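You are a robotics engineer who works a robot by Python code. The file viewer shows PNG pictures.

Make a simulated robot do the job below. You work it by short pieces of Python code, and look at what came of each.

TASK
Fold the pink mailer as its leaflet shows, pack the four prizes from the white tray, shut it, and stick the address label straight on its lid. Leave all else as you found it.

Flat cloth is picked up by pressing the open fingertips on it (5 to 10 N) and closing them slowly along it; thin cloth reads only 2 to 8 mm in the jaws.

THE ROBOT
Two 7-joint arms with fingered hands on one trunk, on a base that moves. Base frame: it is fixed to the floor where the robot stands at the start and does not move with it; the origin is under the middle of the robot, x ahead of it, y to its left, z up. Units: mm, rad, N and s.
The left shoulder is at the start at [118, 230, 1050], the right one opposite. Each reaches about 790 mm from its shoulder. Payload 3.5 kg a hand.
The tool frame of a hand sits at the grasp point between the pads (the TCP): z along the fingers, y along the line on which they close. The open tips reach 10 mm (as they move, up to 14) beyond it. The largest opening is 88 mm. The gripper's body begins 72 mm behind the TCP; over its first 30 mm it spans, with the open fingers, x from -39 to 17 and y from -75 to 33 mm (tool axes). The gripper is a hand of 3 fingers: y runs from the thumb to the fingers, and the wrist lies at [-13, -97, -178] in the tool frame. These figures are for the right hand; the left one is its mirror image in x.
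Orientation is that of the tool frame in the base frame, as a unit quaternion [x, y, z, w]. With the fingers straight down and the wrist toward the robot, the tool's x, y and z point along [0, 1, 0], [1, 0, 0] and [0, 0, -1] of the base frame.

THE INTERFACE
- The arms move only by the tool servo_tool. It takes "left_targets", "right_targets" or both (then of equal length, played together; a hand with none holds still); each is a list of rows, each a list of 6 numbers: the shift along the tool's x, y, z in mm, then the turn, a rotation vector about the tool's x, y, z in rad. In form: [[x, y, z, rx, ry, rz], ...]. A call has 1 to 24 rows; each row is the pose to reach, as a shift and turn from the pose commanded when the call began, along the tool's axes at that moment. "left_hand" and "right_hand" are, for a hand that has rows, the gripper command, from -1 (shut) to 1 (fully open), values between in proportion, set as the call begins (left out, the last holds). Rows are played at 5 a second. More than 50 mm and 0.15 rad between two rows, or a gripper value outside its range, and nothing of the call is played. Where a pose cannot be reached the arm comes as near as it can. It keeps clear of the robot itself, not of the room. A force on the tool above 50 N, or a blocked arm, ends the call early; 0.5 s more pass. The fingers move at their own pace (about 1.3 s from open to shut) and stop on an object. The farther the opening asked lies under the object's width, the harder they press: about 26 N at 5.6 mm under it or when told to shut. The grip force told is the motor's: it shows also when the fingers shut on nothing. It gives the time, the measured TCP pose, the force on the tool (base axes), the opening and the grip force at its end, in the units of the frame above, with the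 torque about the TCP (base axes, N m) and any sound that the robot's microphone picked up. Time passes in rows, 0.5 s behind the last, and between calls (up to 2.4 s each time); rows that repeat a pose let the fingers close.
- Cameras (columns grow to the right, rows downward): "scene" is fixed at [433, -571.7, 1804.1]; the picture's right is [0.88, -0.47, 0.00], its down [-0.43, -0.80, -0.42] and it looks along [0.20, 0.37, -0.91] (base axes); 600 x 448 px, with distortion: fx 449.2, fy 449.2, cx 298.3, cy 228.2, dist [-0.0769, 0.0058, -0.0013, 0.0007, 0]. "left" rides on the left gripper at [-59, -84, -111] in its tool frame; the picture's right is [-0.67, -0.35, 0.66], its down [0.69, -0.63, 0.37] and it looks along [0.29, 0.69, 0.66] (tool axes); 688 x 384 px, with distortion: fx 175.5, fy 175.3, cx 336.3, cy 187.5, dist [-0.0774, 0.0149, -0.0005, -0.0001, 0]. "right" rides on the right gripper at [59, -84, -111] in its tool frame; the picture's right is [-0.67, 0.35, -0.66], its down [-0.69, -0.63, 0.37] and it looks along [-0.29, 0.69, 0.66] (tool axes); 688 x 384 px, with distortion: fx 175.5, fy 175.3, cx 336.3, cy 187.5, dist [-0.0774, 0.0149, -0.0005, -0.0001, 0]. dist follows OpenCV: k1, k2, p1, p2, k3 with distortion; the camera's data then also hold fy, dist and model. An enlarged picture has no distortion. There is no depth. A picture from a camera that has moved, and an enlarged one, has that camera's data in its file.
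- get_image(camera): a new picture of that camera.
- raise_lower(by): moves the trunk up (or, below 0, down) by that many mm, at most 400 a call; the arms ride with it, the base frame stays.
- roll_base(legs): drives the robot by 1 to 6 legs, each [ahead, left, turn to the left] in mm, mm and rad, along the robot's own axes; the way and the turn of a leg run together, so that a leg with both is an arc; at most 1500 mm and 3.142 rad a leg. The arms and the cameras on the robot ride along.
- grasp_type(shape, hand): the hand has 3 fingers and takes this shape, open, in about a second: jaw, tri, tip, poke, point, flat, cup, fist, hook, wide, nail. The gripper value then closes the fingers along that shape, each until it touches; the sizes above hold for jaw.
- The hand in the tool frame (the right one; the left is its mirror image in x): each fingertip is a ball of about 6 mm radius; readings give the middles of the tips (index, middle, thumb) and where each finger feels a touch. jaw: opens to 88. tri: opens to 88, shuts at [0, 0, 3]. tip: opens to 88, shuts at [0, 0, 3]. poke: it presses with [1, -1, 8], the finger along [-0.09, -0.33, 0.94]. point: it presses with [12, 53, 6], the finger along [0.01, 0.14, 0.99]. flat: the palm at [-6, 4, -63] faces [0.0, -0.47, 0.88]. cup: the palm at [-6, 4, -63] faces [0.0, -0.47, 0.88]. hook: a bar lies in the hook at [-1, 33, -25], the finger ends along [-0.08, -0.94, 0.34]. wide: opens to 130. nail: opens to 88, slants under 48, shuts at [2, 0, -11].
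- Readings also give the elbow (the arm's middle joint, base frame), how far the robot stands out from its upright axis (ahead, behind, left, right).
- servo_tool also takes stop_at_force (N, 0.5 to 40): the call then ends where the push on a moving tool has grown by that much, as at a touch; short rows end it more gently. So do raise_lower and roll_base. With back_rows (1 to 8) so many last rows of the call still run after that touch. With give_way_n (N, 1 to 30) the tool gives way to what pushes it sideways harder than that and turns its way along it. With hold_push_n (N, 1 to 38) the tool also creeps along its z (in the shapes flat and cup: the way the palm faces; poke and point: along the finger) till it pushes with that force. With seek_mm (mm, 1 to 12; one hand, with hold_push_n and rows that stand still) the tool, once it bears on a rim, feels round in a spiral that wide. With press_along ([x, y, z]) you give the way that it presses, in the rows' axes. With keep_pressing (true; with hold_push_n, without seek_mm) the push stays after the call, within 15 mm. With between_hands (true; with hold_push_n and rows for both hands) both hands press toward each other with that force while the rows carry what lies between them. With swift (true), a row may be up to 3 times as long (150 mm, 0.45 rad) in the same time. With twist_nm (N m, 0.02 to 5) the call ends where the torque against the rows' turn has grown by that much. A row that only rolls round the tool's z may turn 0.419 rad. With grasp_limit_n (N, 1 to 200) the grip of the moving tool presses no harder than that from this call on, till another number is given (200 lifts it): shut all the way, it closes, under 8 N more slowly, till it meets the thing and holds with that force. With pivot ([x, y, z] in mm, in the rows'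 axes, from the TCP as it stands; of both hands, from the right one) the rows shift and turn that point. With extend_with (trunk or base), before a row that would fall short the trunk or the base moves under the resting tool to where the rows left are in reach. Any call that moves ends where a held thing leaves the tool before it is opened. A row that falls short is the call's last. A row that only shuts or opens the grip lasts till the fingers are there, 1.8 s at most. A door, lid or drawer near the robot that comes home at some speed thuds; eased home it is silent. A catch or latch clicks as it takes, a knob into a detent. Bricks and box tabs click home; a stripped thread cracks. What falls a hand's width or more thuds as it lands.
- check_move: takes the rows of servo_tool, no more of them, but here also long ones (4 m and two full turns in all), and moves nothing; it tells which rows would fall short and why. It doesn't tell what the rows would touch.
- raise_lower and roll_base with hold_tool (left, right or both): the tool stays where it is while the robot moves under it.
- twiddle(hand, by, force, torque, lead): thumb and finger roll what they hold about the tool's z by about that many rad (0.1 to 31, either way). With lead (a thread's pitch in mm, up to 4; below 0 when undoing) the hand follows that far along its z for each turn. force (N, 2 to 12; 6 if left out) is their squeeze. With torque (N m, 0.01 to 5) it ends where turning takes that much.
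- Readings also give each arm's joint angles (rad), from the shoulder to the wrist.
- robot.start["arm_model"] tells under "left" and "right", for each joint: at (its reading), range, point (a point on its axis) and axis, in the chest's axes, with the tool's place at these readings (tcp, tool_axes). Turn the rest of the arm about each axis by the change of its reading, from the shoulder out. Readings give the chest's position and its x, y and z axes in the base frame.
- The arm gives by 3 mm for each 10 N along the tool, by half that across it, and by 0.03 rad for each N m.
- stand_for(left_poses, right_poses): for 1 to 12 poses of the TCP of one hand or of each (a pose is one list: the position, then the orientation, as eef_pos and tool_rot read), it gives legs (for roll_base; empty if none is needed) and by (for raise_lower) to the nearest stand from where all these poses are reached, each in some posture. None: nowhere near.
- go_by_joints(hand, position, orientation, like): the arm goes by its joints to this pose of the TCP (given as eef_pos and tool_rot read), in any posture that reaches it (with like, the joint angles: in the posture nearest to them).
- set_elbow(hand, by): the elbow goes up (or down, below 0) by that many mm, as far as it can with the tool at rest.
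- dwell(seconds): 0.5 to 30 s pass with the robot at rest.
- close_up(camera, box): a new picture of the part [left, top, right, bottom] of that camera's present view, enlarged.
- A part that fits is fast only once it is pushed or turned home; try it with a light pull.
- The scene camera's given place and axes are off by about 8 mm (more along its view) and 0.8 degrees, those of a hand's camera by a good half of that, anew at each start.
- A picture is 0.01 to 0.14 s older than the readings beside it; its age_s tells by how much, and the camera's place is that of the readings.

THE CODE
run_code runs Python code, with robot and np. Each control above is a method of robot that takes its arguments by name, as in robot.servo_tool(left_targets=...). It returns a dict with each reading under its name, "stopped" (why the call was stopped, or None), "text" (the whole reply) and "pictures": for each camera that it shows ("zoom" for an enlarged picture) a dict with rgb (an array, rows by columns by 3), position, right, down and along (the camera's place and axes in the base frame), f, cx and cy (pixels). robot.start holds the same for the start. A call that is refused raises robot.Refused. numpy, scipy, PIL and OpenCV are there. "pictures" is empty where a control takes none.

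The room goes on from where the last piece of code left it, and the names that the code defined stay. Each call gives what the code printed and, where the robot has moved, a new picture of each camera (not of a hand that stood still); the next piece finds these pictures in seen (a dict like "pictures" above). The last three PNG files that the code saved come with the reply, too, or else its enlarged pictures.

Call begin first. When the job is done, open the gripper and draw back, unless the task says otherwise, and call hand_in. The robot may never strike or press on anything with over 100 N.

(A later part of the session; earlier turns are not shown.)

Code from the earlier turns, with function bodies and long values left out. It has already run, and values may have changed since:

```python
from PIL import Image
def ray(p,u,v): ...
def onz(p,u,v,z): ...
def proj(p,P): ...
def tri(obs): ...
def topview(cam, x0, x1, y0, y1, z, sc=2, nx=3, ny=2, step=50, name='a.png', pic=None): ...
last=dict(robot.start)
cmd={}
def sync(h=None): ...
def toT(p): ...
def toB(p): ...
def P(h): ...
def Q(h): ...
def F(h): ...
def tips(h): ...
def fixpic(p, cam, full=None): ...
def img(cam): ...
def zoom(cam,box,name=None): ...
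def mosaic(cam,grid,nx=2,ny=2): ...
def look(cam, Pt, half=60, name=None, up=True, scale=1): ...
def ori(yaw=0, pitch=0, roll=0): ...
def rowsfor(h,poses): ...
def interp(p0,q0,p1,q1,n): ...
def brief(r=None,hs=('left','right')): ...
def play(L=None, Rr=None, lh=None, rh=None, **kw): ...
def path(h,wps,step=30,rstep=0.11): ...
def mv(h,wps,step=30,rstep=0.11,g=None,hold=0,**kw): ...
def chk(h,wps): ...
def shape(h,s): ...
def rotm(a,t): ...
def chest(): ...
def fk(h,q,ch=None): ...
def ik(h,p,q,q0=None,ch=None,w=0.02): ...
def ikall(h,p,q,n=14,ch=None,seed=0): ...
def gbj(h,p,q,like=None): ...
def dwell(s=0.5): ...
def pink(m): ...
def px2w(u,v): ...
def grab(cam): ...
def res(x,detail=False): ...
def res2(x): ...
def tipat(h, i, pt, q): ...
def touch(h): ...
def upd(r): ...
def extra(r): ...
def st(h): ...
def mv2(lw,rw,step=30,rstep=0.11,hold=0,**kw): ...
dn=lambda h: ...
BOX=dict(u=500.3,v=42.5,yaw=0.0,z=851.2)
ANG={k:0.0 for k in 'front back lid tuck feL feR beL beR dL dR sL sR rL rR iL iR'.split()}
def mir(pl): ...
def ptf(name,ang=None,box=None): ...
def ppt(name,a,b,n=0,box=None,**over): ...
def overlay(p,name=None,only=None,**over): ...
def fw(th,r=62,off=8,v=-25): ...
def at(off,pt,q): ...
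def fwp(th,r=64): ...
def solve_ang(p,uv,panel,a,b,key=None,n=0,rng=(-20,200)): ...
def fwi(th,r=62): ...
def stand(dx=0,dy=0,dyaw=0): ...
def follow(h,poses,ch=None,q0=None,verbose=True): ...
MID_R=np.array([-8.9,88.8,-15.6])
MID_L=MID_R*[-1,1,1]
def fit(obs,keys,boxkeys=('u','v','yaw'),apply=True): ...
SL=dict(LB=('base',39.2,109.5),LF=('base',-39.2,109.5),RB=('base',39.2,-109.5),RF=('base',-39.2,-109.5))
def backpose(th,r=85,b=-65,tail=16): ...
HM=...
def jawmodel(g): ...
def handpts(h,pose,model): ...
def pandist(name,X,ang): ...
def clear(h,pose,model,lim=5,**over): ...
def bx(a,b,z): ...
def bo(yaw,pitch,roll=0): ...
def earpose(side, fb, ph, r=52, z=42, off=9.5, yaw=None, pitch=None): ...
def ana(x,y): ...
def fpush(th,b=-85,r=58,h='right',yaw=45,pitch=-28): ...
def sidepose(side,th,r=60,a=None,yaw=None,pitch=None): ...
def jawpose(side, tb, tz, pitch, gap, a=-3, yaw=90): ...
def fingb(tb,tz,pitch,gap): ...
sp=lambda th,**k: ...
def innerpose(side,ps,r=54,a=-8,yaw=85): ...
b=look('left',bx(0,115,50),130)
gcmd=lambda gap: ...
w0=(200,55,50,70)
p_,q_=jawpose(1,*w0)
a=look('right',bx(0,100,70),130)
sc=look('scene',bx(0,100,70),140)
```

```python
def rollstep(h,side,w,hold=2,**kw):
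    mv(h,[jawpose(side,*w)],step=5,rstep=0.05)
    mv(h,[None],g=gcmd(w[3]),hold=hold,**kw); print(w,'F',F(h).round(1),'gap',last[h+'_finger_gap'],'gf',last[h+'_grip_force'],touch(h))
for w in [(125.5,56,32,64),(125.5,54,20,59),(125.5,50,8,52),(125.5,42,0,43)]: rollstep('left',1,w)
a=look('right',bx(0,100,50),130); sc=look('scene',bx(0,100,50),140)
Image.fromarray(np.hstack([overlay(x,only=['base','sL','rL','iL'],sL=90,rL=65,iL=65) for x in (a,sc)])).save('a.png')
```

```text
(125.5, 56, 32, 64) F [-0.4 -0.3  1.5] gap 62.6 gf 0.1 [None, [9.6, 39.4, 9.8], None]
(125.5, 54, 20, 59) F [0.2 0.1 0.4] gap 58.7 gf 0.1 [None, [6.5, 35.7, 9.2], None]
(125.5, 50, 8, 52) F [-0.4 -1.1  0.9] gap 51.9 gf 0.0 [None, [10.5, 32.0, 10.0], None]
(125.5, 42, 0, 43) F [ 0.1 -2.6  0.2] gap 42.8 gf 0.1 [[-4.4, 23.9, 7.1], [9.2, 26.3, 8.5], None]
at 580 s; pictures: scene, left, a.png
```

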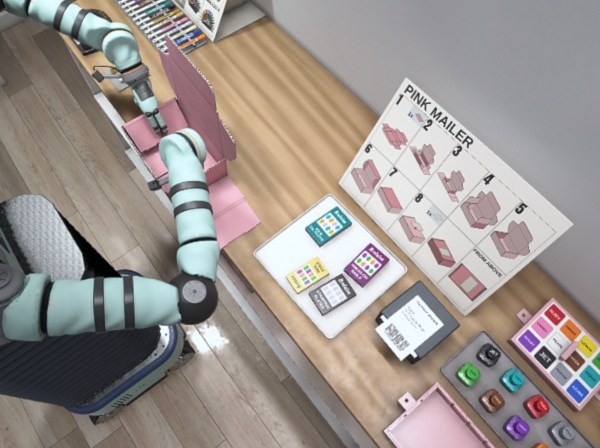

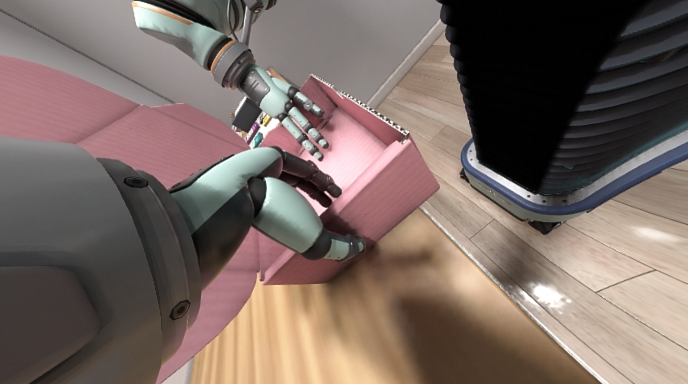

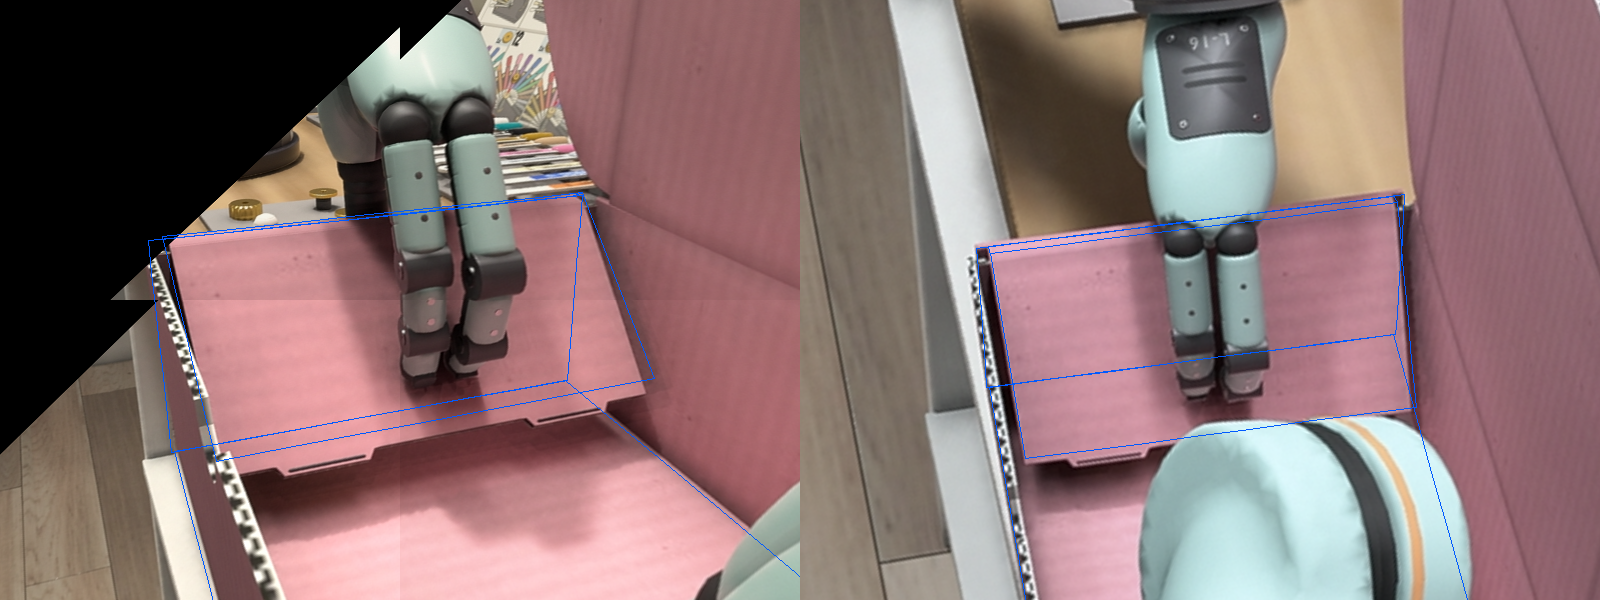

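```python
for w in [(125,35,0,32),(125,30,0,22)]: rollstep('left',1,w,grasp_limit_n=15)
a0=look('right',bx(0,100,30),110)
for w in [(125,29,0,14)]: rollstep('left',1,w)
mv('left',[jawpose(1,125,29,0,9)],step=3)
r=mv('left',[None],g=-1,hold=8,grasp_limit_n=15); st('left'); print(last['left_grip_force']); st('right')
a=look('right',bx(0,100,30),110)
Image.fromarray(np.hstack([a0['rgb'],a['rgb']])).save('a.png')
```

```text
(125, 35, 0, 32) F [-1.1  0.3  1.5] gap 28.7 gf 2.2 [[-4.7, 16.6, 5.6], [9.2, 15.5, 5.4], [-0.4, -15.3, 2.2]]
STOPPED stopped in row 2 (left hand): the held thing left the tool; the commanded pose is now the measured one
(125, 30, 0, 22) F [0.9 1.8 0.7] gap 21.7 gf 4.2 [[-4.2, 12.0, 3.7], [9.1, 12.1, 3.8], [-0.1, -11.2, 1.9]]
(125, 29, 0, 14) F [-1.7 -4.   3.3] gap 21.7 gf 15.2 [[-6.4, 14.1, 4.0], [9.0, 14.5, 3.4], [-1.4, -9.0, 1.7]]
L P [498.8 162.3 885. ] F [-0.8 -7.8  4.6] gap 22.6 touch [[-5.3, 14.9, 4.1], [7.8, 15.0, 4.7], [-0.7, -8.7, 1.4]] tips [[493.1, 144.5, 881.6], [505.9, 144.5, 882.0], [498.7, 174.8, 883.4]]
15.0
R P [467.9 -77.1 875.4] F [ 0.4  1.8 12. ] gap 0.2 touch [None, [-8.7, 91.6, -13.6], None] tips [[479.5, 5.5, 863.3], [499.7, 6.2, 855.8], [450.3, -10.9, 894.1]]
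at 590 s; pictures: scene, left, a.png
```

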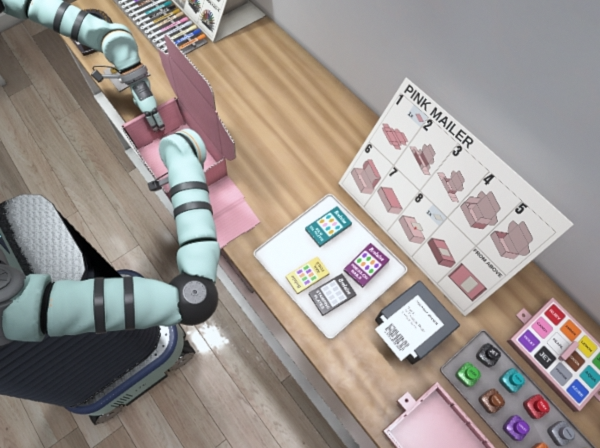

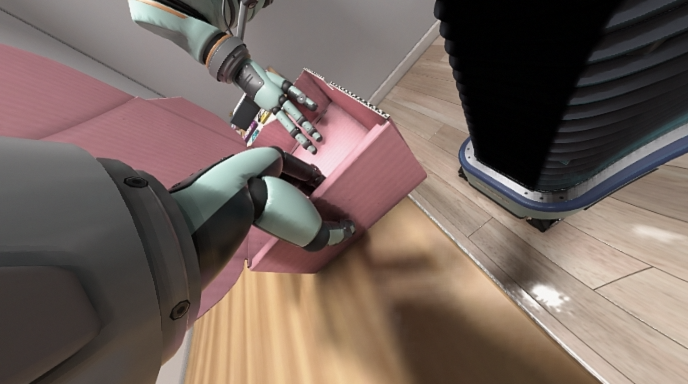

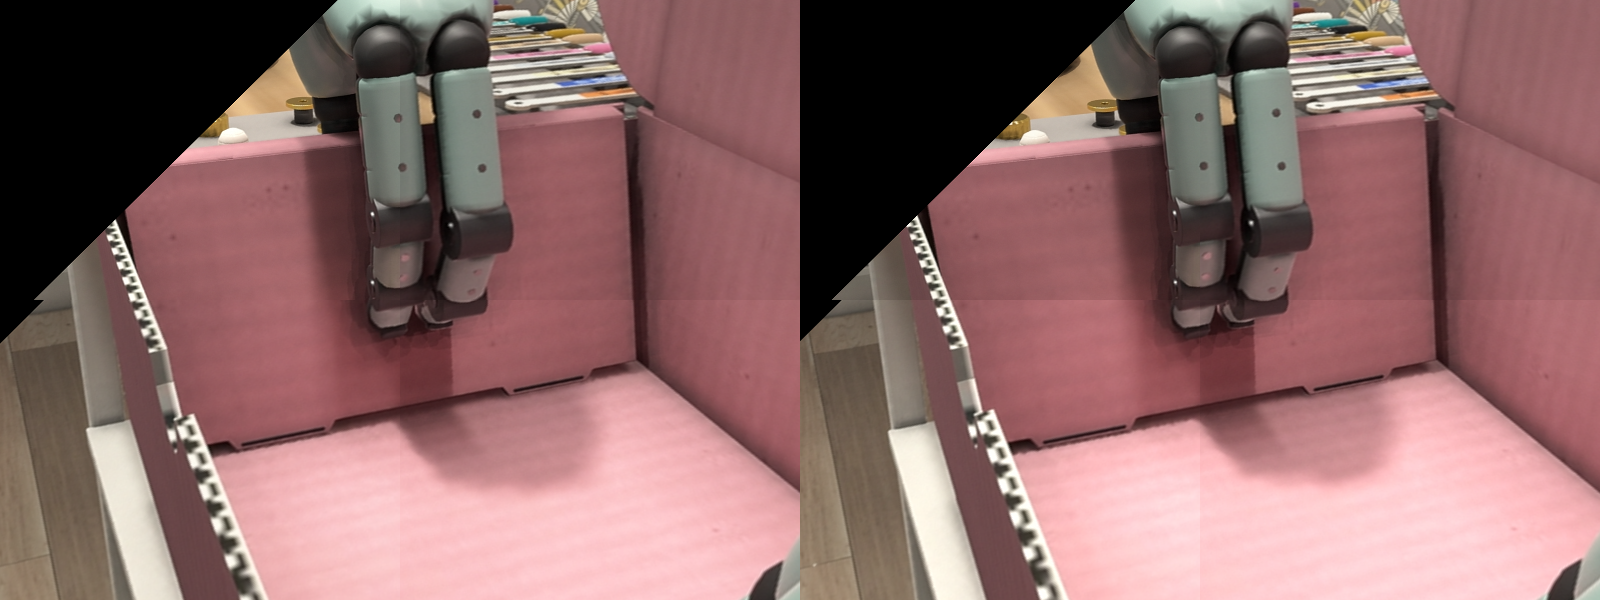

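```python
mv('left',[cmd['left'][0]+[0,-3,0]],step=2,hold=2); st('left')
r=mv('left',[None],g=-1,hold=8,grasp_limit_n=26); st('left'); print(last['left_grip_force']); st('right')
a=look('right',bx(0,100,30),110); b=look('left',bx(-30,115,40),110)
Image.fromarray(np.hstack([overlay(x,only=['base','sL','rL','iL'],sL=90,rL=82,iL=82) for x in (a,b)])).save('a.png')
```

```text
L P [499.2 161.6 885.5] F [-1.7 -4.4  4.2] gap 23.0 touch [[-4.5, 14.0, 3.9], [7.5, 13.8, 3.4], [-0.8, -9.1, 0.3]] tips [[493.2, 144.3, 882.7], [506.8, 144.2, 883.4], [499.5, 174.9, 885.2]]
L P [499.7 163.2 884.8] F [-0.7  0.2  4. ] gap 18.2 touch [[-3.7, 10.5, 3.3], [7.9, 10.2, 2.1], [-0.6, -7.9, 1.7]] tips [[494.6, 150.7, 883.0], [507.0, 149.3, 884.1], [499.7, 173.9, 884.4]]
25.7
R P [468.6 -75.2 875.1] F [ 1.4  2.4 12.5] gap 0.2 touch [None, [-8.1, 92.2, -14.2], None] tips [[480.4, 7.4, 863.2], [499.7, 7.7, 856.6], [451.2, -9.0, 893.9]]
at 594 s; pictures: scene, left, a.png
```

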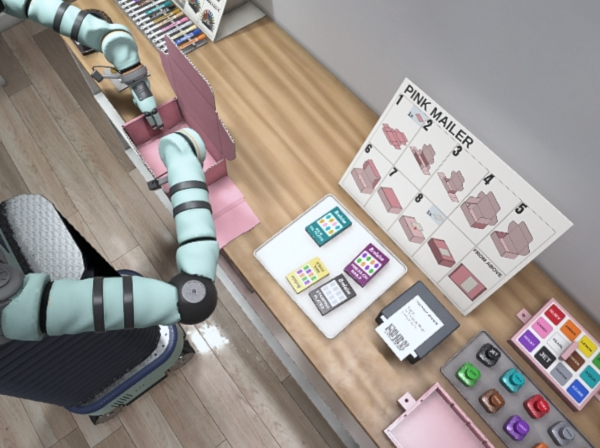

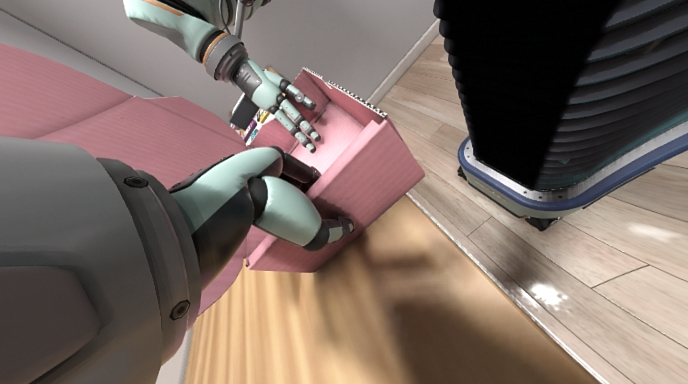

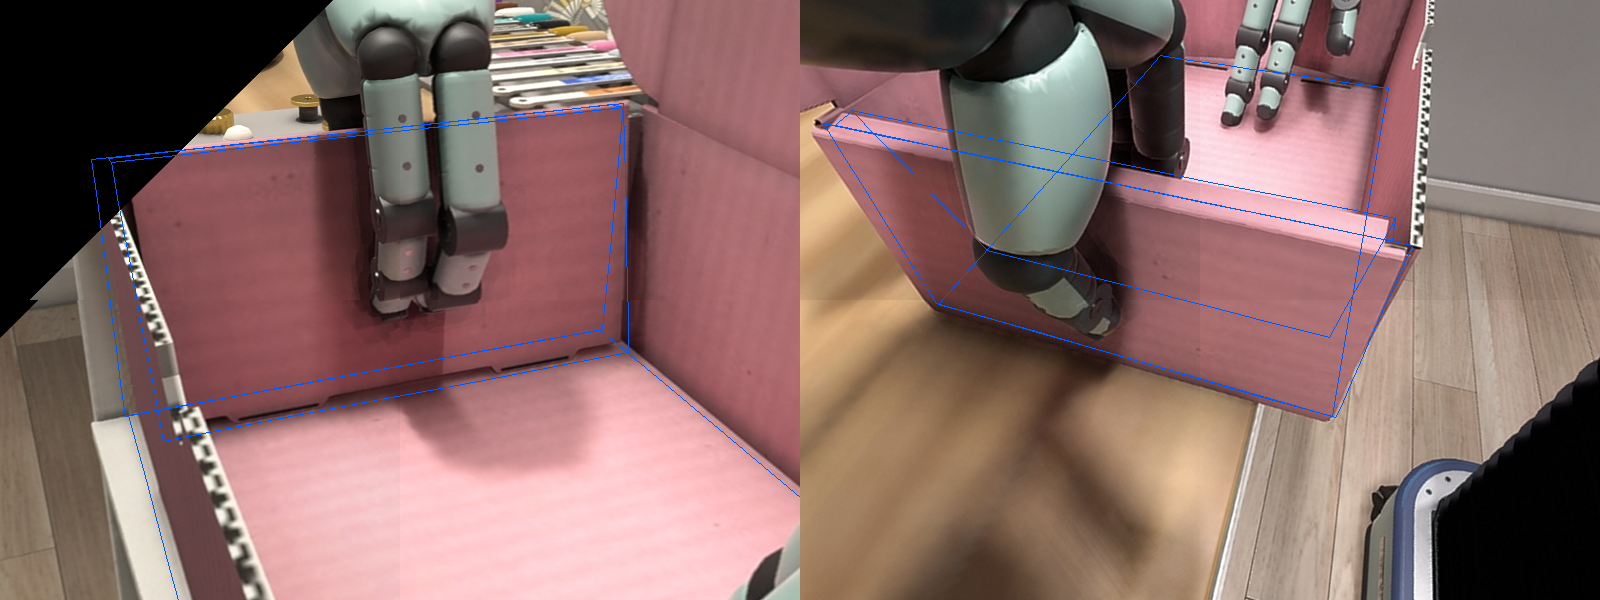

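```python
mv('left',[None],g=gcmd(27),hold=4); st('left')
sync('left')
mv('left',[cmd['left'][0]+[0,0,-13]],step=2,hold=2,stop_at_force=8); st('left')
r=mv('left',[None],g=-1,hold=10,grasp_limit_n=200); st('left'); print(last['left_grip_force']); st('right')
a=look('right',bx(0,100,30),110); b=look('left',bx(-30,115,40),110)
Image.fromarray(np.hstack([a['rgb'],b['rgb']])).save('a.png')
```

```text
L P [498.9 163.5 883.6] F [-0.1  0.4 -0.3] gap 27.5 touch None tips [[493.3, 144.8, 880.4], [506.6, 143.6, 880.3], [500.5, 183.3, 882.2]]
L P [499.9 163.6 872.4] F [0.2 0.9 0.1] gap 27.5 touch None tips [[494.3, 144.9, 869.2], [507.6, 143.7, 869.1], [501.5, 183.5, 871.0]]
L P [500.2 165.9 871.1] F [-0.8  4.9 -0.5] gap 11.5 touch [[-3.8, 6.0, 1.2], [8.7, 5.9, 1.2], [-0.5, -3.6, 0.9]] tips [[495.8, 156.1, 870.4], [509.1, 155.9, 869.9], [500.3, 171.6, 870.3]]
26.6
R P [469.  -77.8 876.8] F [ 0.4 -2.3 12.4] gap 0.2 touch [None, [-9.0, 90.0, -13.5], None] tips [[480.9, 4.8, 864.5], [500.8, 4.3, 857.5], [451.7, -11.5, 895.3]]
at 602 s; pictures: scene, left, a.png
```

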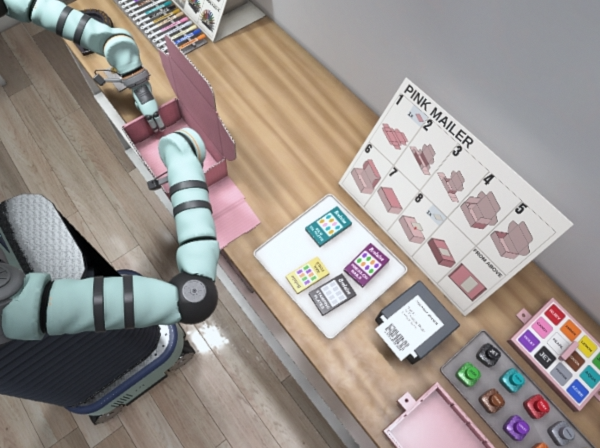

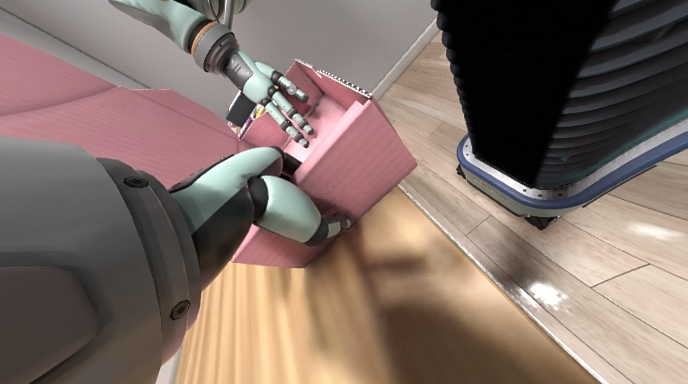

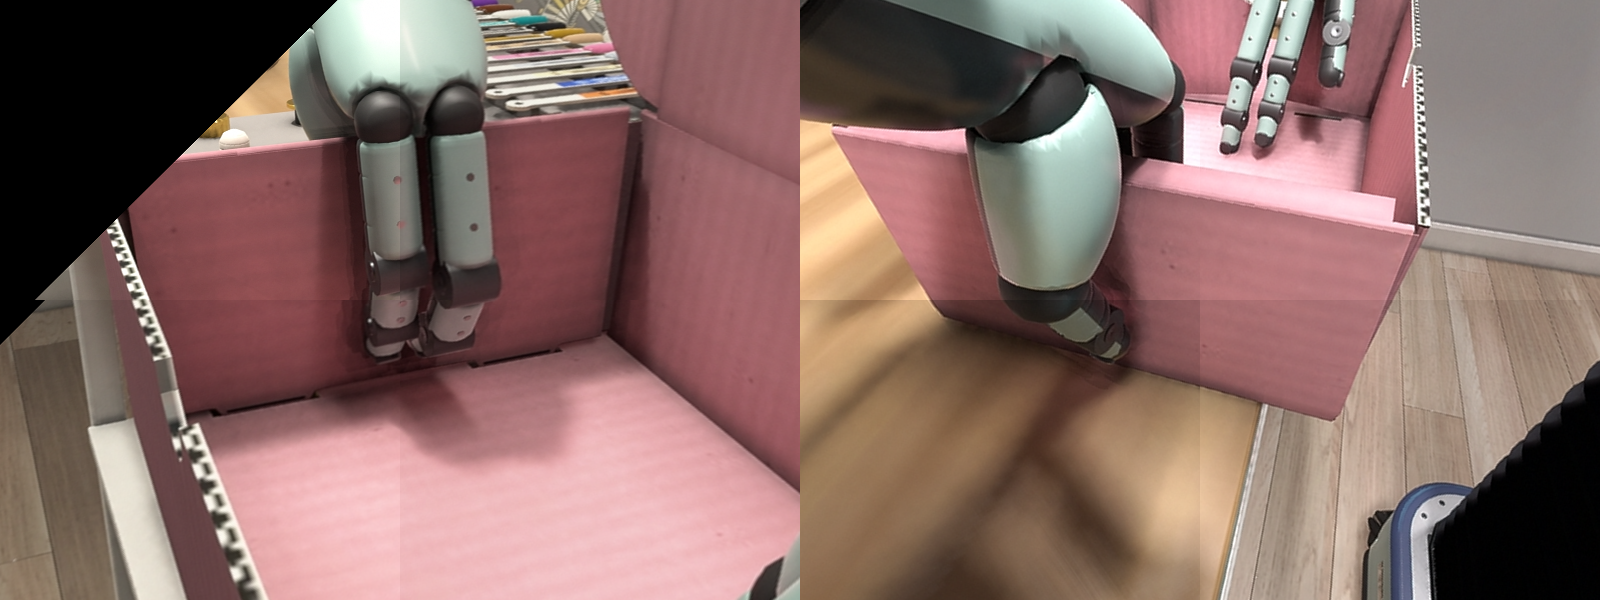

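```python
print([l for l in r['text'].split('\n') if 'sound' in l.lower() or 'click' in l.lower() or 'hear' in l.lower()], [k for k in r if 'sound' in k])
print(r['text'][-400:])
r=mv('left',[None],g=gcmd(40),hold=5)
mv('left',[cmd['left'][0]+[0,0,100]],step=12,hold=2)
a=look('right',bx(-39,108,5),35); b=look('right',bx(39,108,5),35); c=look('right',bx(0,108,35),110); d=look('left',bx(0,112,50),110)
Image.fromarray(np.vstack([np.hstack([a['rgb'],b['rgb']]),np.hstack([c['rgb'],d['rgb']])])).save('a.png')
```

```text
[] []
, 0.787, -0.96, 1.792, 1.836, -1.744, 0.377]
right_elbow: [384.8, -286.8, 1053.5]
left joints allow a turn about the tool's z of: [6.283, -0.698]
trunk travel left (down, up): [-220.0, 234.0]
robot x, y, heading: [-1.5, 30.6, 0.172]
stands out: [566.0, 251.0, 482.0, 447.0]
chest position: [16.2, 34.1, 1143.0]
chest axes: [[0.9741, 0.1707, -0.148], [-0.1727, 0.985, -0.001], [0.1456, 0.0266, 0.989]]
  >> heard: click, click
at 607 s; pictures: scene, left, a.png
```

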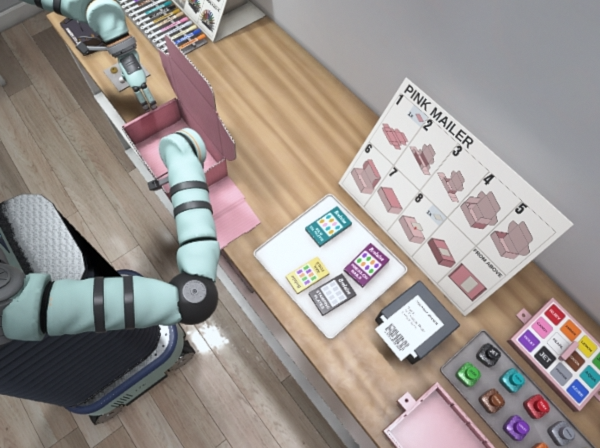

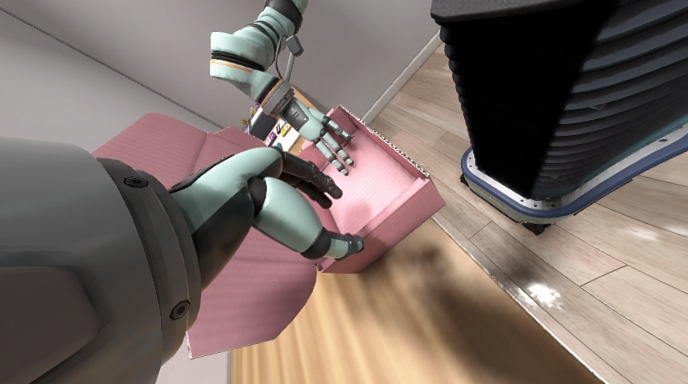

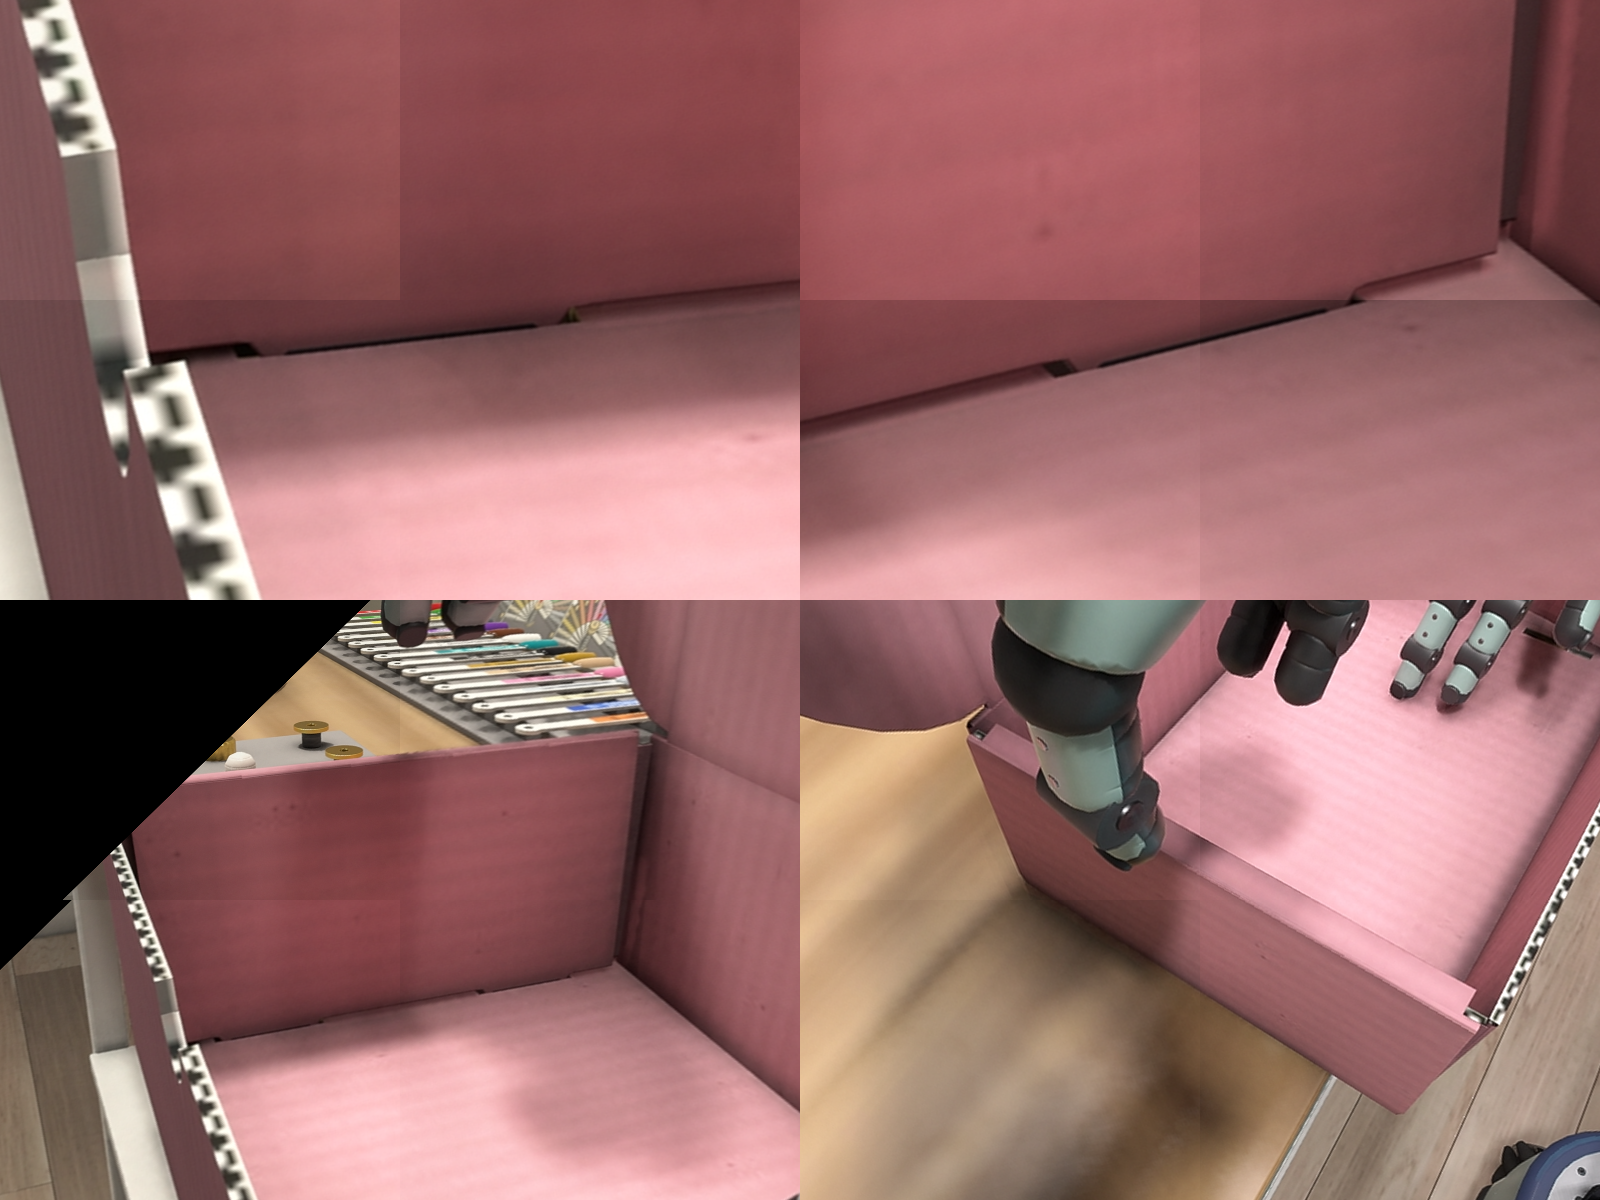

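```python
ANG.update(sL=90,rL=90,iL=90)
sync('right'); mv('right',[cmd['right'][0]+[0,0,20],cmd['right'][0]+[-10,-30,130],cmd['right'][0]+[-30,-140,150]],step=15)
r=upd(robot.roll_base(legs=[[-50,0,0]])); extra(r); sync(); print(last['robot x, y, heading'])
mv('left',[cmd['left'][0]+[0,10,50]])
shape('left','flat')
qL=bo(-80,-25); pl_=at(MID_L,bx(0,40,8),qL); print(clear('left',pl_,HM['flat'],lim=12))
mv('left',[(pl_[0]+[0,0,110],qL),pl_[0]+[0,0,20]],step=20); mv('left',[pl_],step=6,hold=1)
mv('left',[None],hold=14,hold_push_n=13,keep_pressing=True,press_along=dn('left')); st('left'); brief()
a=look('left',bx(0,-110,30),130); b=look('right',bx(0,-110,30),150)
Image.fromarray(np.hstack([overlay(x,only=['base','front','back','feR','beR','sR','dR']) for x in (a,b)])).save('a.png')
```

```text
[-49.6, 24.4, 0.176]
['mid-base:2', 'mid-table:4', 'idx-base:8', 'idx-table:11', 'th1-iL:12', 'palm-rL:10', 'palm-iL:9']
L P [477.5 174.  875. ] F [-1.3  3.6 14.6] gap 0.0 touch [None, [7.9, 92.8, -15.4], None] tips [[479.7, 90.8, 861.6], [499.6, 86.4, 856.2], [452.0, 110.5, 893.5]]
left P [477.5 174.  875. ] F [-1.3  3.6 14.6] gap 0.0 gf 0.0 err [0. 0. 0.] j [ 1.86  0.84 -1.99  1.52 -1.3   0.92  2.25]
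right P [ 389.9 -215.6 1024.4] F [0.5 0.1 0.3] gap 0.2 gf 0.0 err [ 1.9 -0.6 -0.9] j [ 1.29  1.3  -0.81  1.97  2.38 -1.92  0.29]
at 622 s; pictures: scene, right, left, a.png
```

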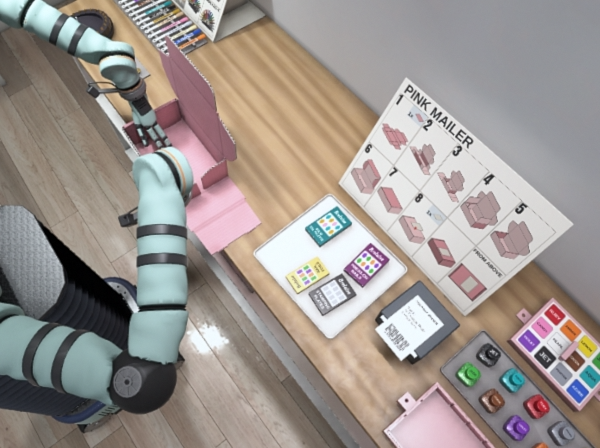

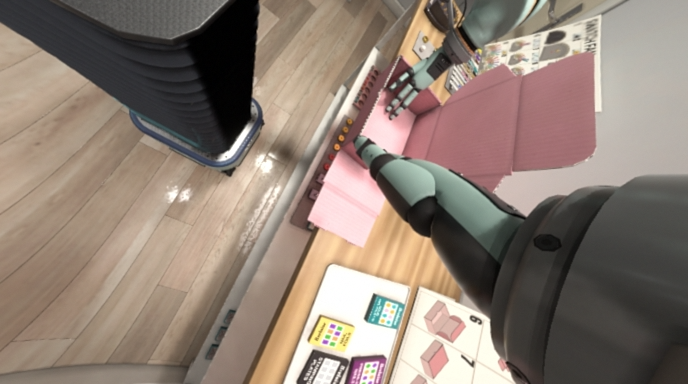

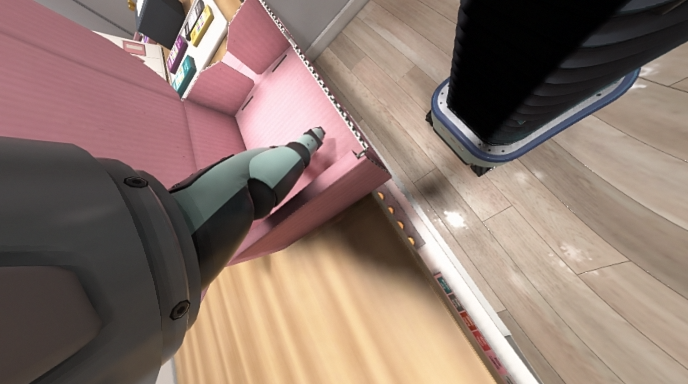

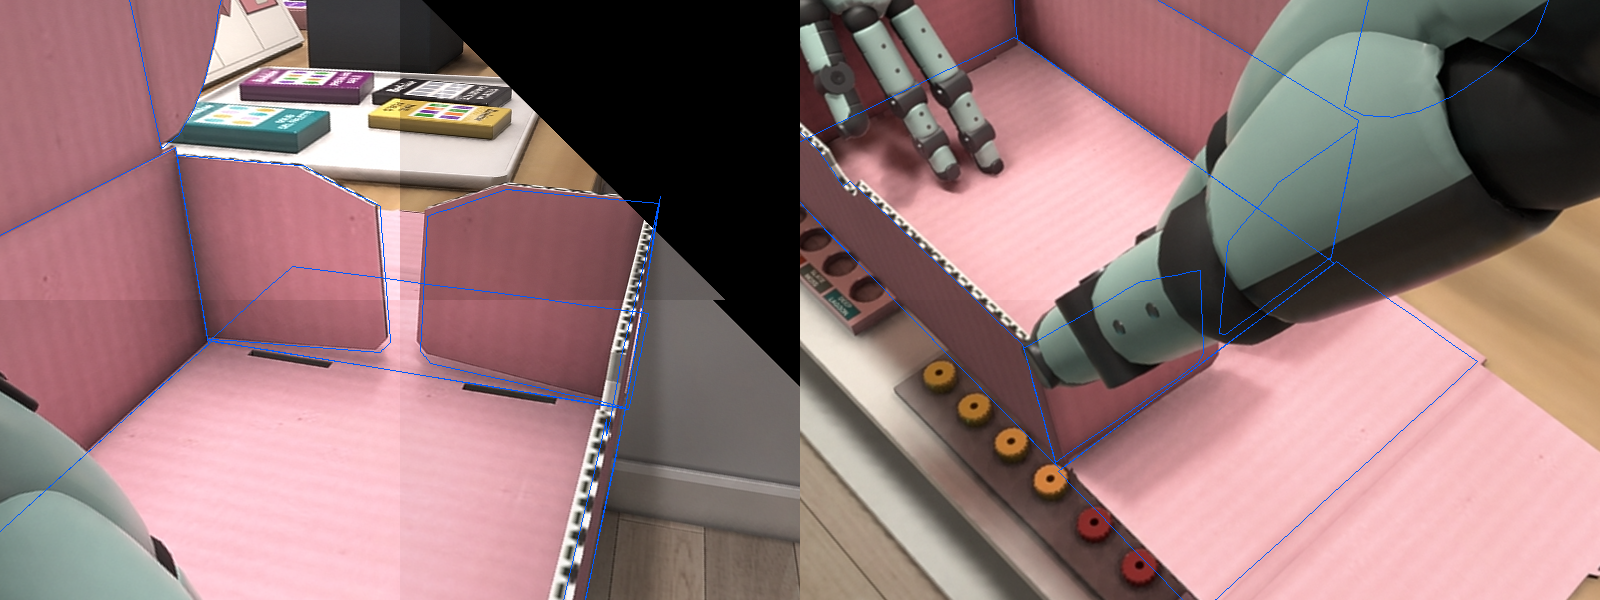

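```python
fit([(a,(291,359),*SL['RB']),(a,(510,393),*SL['RF']),(b,(683,357),'sR',75.5,-189.5),(a,(377,207),'beR',129,-183),(a,(424,210),'feR',-129,-183),(a,(180,158),'beR',145,-113),(b,(229,341),'front',-147,-113)],['front','back','beR','feR'])
def sidepose(side,th,r=60,a=None,yaw=None,pitch=None):
    t=np.radians(th)
    aa=np.interp(th,[0,22,60],[-63,-60,-12]) if a is None else a
    yw=np.interp(th,[0,22,70],[50,55,85]) if yaw is None else yaw
    pt=np.interp(th,[0,45,90],[-3,2,6]) if pitch is None else pitch
    return at(MID_R*[-side,1,1],bx(aa,side*(115.5+r*np.cos(t)+9.5*np.sin(t)),r*np.sin(t)-9.5*np.cos(t)),bo(-side*yw,pt))
W=[sidepose(-1,-15,a=-100),sidepose(-1,0),sidepose(-1,22),sidepose(-1,40),sidepose(-1,90)]
for q0 in ([1.0,1.1,-1.0,2.2,1.7,-1.0,0.3],[1.2,1.15,-1.2,1.8,-1.0,1.0,1.6]):
    follow('right',W,q0=q0); print()
```

```text
{'u': 498.3, 'v': 51.1, 'yaw': -1.7, 'front': 87.9, 'back': 87.1, 'beR': 87.9, 'feR': 84.3} res [0.9 1.4 0.9 0.8 0.7 1.7 1.3]
  e 0.000 [ 0.6   1.34 -0.91  2.29  1.17 -0.92  0.58] elbow [ 126. -484. 1072.]
  e 0.000 [ 0.7   1.32 -0.9   2.18  1.32 -0.93  0.48] elbow [ 144. -479. 1079.]
  e 0.000 [ 0.72  1.37 -0.87  2.16  1.48 -0.86  0.26] elbow [ 141. -483. 1093.]
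  e 0.000 [ 0.77  1.29 -0.8   1.95  1.85 -0.97 -0.19] elbow [ 160. -471. 1081.]
  e 0.000 [ 0.93  1.05 -0.76  1.6   2.22 -1.3  -0.58] elbow [ 218. -424. 1055.]

  e 0.000 [ 0.36  1.17 -0.59  2.27 -2.5   1.14  2.99] elbow [  97. -474. 1016.]
  e 0.000 [ 0.47  1.16 -0.58  2.17 -2.39  1.18  2.91] elbow [ 120. -468. 1021.]
  e 0.000 [ 0.48  1.19 -0.53  2.14 -2.23  1.14  2.76] elbow [ 121. -473. 1031.]
  e 0.000 [ 0.6   1.14 -0.53  1.94 -1.98  1.2   2.36] elbow [ 148. -461. 1032.]
  e 0.000 [ 0.86  0.97 -0.62  1.6  -1.79  1.42  1.82] elbow [ 214. -416. 1031.]
at 622 s; pictures: none, as the robot has not moved
```

```python
p_,q_=sidepose(-1,-15,a=-100)
mv('right',[(p_+[0,0,150],q_)]); brief(hs=['right']); mv('right',[p_],step=20,hold=1); brief(hs=['right'])
mv('right',[sidepose(-1,-15)],step=8,hold=1); st('right')
mv('right',[sidepose(-1,t) for t in np.linspace(-10,22,9)],hold=2); st('right'); brief(hs=['right'])
mv('right',[sidepose(-1,t) for t in np.linspace(25,75,16)],hold=2); st('right'); brief(hs=['right'])
a=look('left',bx(0,-120,50),130); b=look('right',bx(0,-120,50),150)
Image.fromarray(np.hstack([overlay(x,only=['base','sR','iR'],sR=75) for x in (a,b)])).save('a.png')
```

```text
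right P [ 328.3 -176.1  968.1] F [0.2 0.4 0.2] gap 0.2 gf 0.1 err [0. 0. 0.] j [ 0.78  1.53 -0.57  2.44  1.75 -1.18  0.65]
right P [ 328.6 -179.7  815.8] F [-0.   0.3  0.8] gap 0.2 gf 0.2 err [0. 0. 0.] j [ 0.46  1.26 -0.72  2.28  1.23 -1.03  0.52]
R P [ 363.4 -177.2  816.9] F [-2.  -1.2 -0.1] gap 0.2 touch [None, [-12.9, 71.1, -38.6], None] tips [[410.4, -109.1, 833.4], [429.3, -115.2, 828.0], [371.1, -117.5, 854.7]]
R P [ 371.3 -187.   849.1] F [-1.6 -1.5 -1.8] gap 0.2 touch [None, [-9.6, 81.0, -35.1], None] tips [[412.0, -116.0, 869.3], [432.4, -121.1, 864.8], [373.0, -128.4, 889.2]]
right P [ 371.3 -187.   849.1] F [-1.6 -1.5 -1.8] gap 0.2 gf 0.1 err [-1.4  0.7 -2.1] j [ 0.58  1.3  -0.7   2.17  1.49 -0.99  0.26]
R P [ 462.7 -175.4  883. ] F [-0.4 -2.6 -1.6] gap 80.6 touch [None, [-6.7, 95.8, -16.3], None] tips [[462.1, -95.7, 910.4], [482.1, -89.1, 907.3], [434.2, -127.5, 927.0]]
right P [ 462.7 -175.4  883. ] F [-0.4 -2.6 -1.6] gap 80.6 gf 0.0 err [-0.3 -1.2 -2. ] j [ 0.89  1.06 -0.7   1.62  2.2  -1.35 -0.56]
at 635 s; pictures: scene, right, a.png
```

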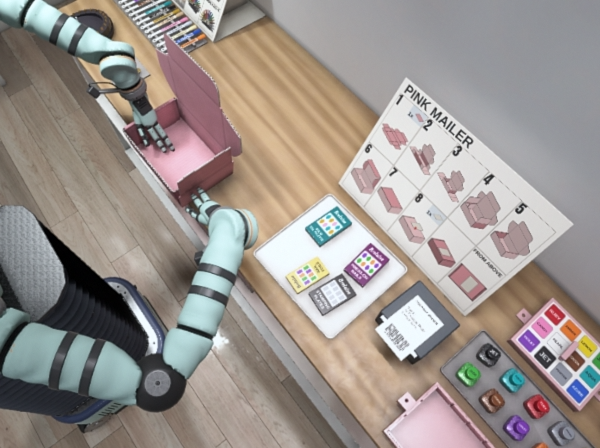

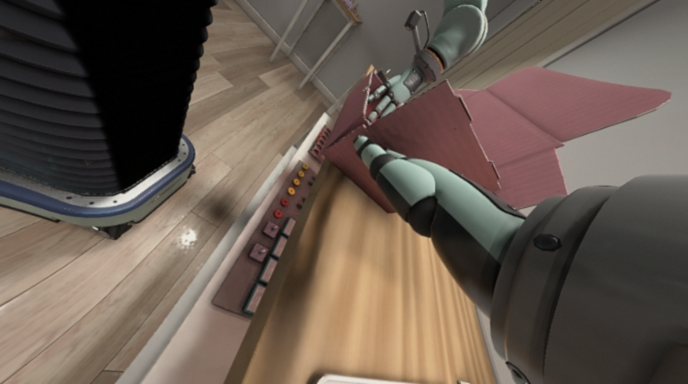

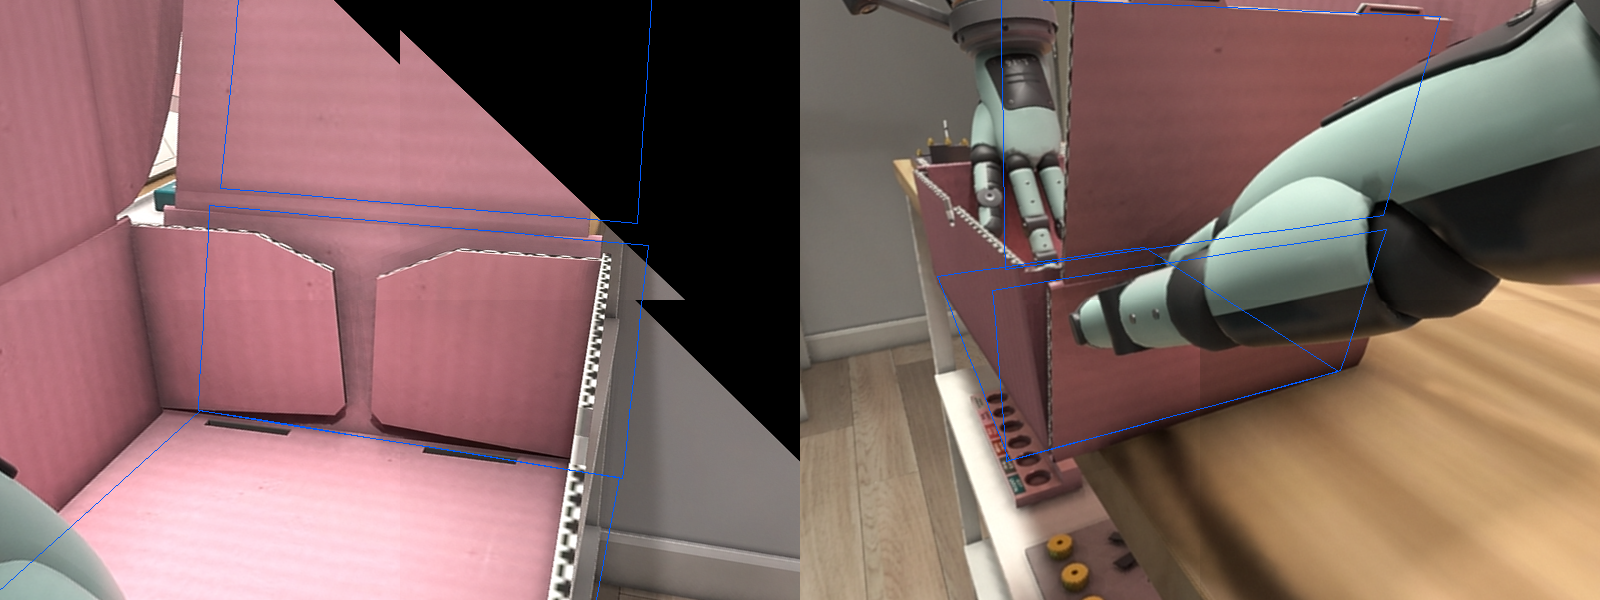

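```python
ANG['sR']=72
fit([(a,(248,428),*SL['RB']),(a,(470,456),*SL['RF']),(a,(165,207),'sR',75.5,-189.5),(a,(601,236),'sR',-75.5,-189.5),(b,(248,284),'sR',-75.5,-189.5,-3),(b,(252,462),'base',-74.5,-115.5,-3),(b,(120,170),'front',-147,113)],['sR'],boxkeys=('u','v','yaw'))
sc=look('scene',bx(0,0,40),200); overlay(sc,'a.png')
```

```text
{'u': 505.7, 'v': 49.3, 'yaw': 1.3, 'sR': 78.2} res [0.1 0.8 0.8 0.3 0.7 1.1 1. ]
at 635 s; pictures: a.png
```

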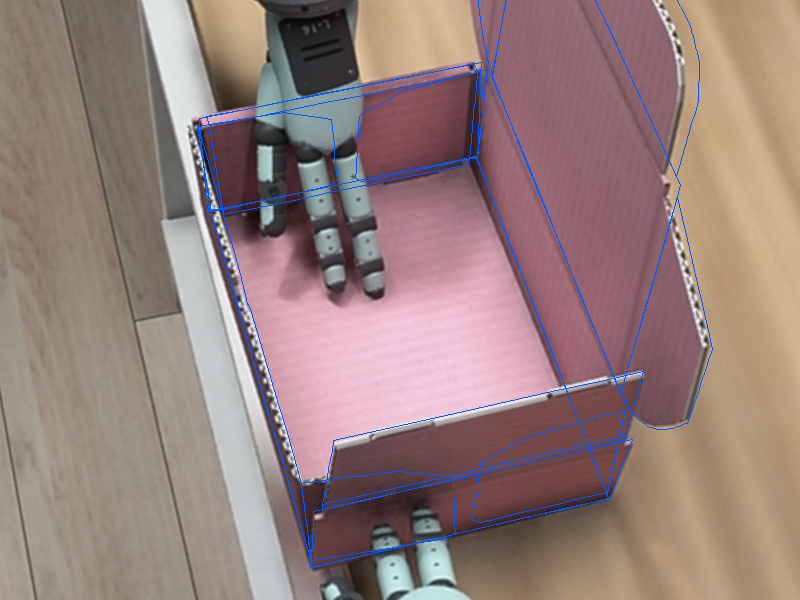

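```python
BOX.update(u=505.2,yaw=1.7)
mv('right',[sidepose(-1,t) for t in np.linspace(76,93,6)],hold=2); st('right')
mv('right',[sidepose(-1,87),innerpose(-1,-2)],step=8,hold=1); st('right')
mv('right',[innerpose(-1,t) for t in np.linspace(5,70,13)],hold=2); st('right')
a0=look('left',bx(0,-100,60),130)
mv('right',[innerpose(-1,t) for t in np.linspace(75,104,7)],hold=2); st('right')
a1=look('left',bx(0,-100,60),130)
mv('right',[innerpose(-1,t) for t in np.linspace(95,10,10)],step=12)
mv('right',[at(MID_R,bx(-8,-170,135),bo(85,6)),at(MID_R,bx(-8,-260,160),bo(85,6))],step=12,hold=2); brief(hs=['right'])
a=look('left',bx(0,-120,60),130); sc=look('scene',bx(0,-60,60),170)
ANG.update(sR=67,rR=30,iR=32)
Image.fromarray(np.vstack([np.hstack([a0['rgb'],a1['rgb']]),np.hstack([overlay(x,only=['base','sR','rR','iR']) for x in (a,sc)])])).save('a.png')
```

```text
R P [ 481.6 -161.2  886.6] F [-0.5 -3.   0.6] gap 80.6 touch [None, [-6.6, 94.5, -15.7], None] tips [[476.2, -82.3, 916.0], [495.9, -74.9, 911.0], [450.5, -116.3, 931.9]]
R P [ 486.2 -163.3  959. ] F [-0.6  0.1  0.3] gap 80.6 touch [None, [-6.3, 96.4, -15.9], None] tips [[480.8, -84.4, 988.3], [500.7, -77.4, 984.7], [455.1, -118.3, 1004.2]]
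R P [ 486.5 -105.8  949.5] F [-0.3 -1.2  1.6] gap 80.6 touch [None, [-9.3, 90.5, -12.7], None] tips [[481.5, -22.5, 961.5], [501.3, -16.5, 956.4], [455.7, -52.1, 984.4]]
R P [486.7 -97.2 924.3] F [-0.9  0.1  1.3] gap 80.6 touch [None, [-9.5, 87.9, -9.2], None] tips [[481.7, -13.3, 931.0], [501.4, -8.8, 923.3], [456.0, -41.5, 955.8]]
right P [ 488.4 -296.   986.9] F [ 0.3 -0.1  0.2] gap 80.6 gf 0.1 err [0. 0. 0.] j [ 1.05  1.21 -0.62  1.28  2.66 -1.82 -0.66]
at 651 s; pictures: scene, right, a.png
```

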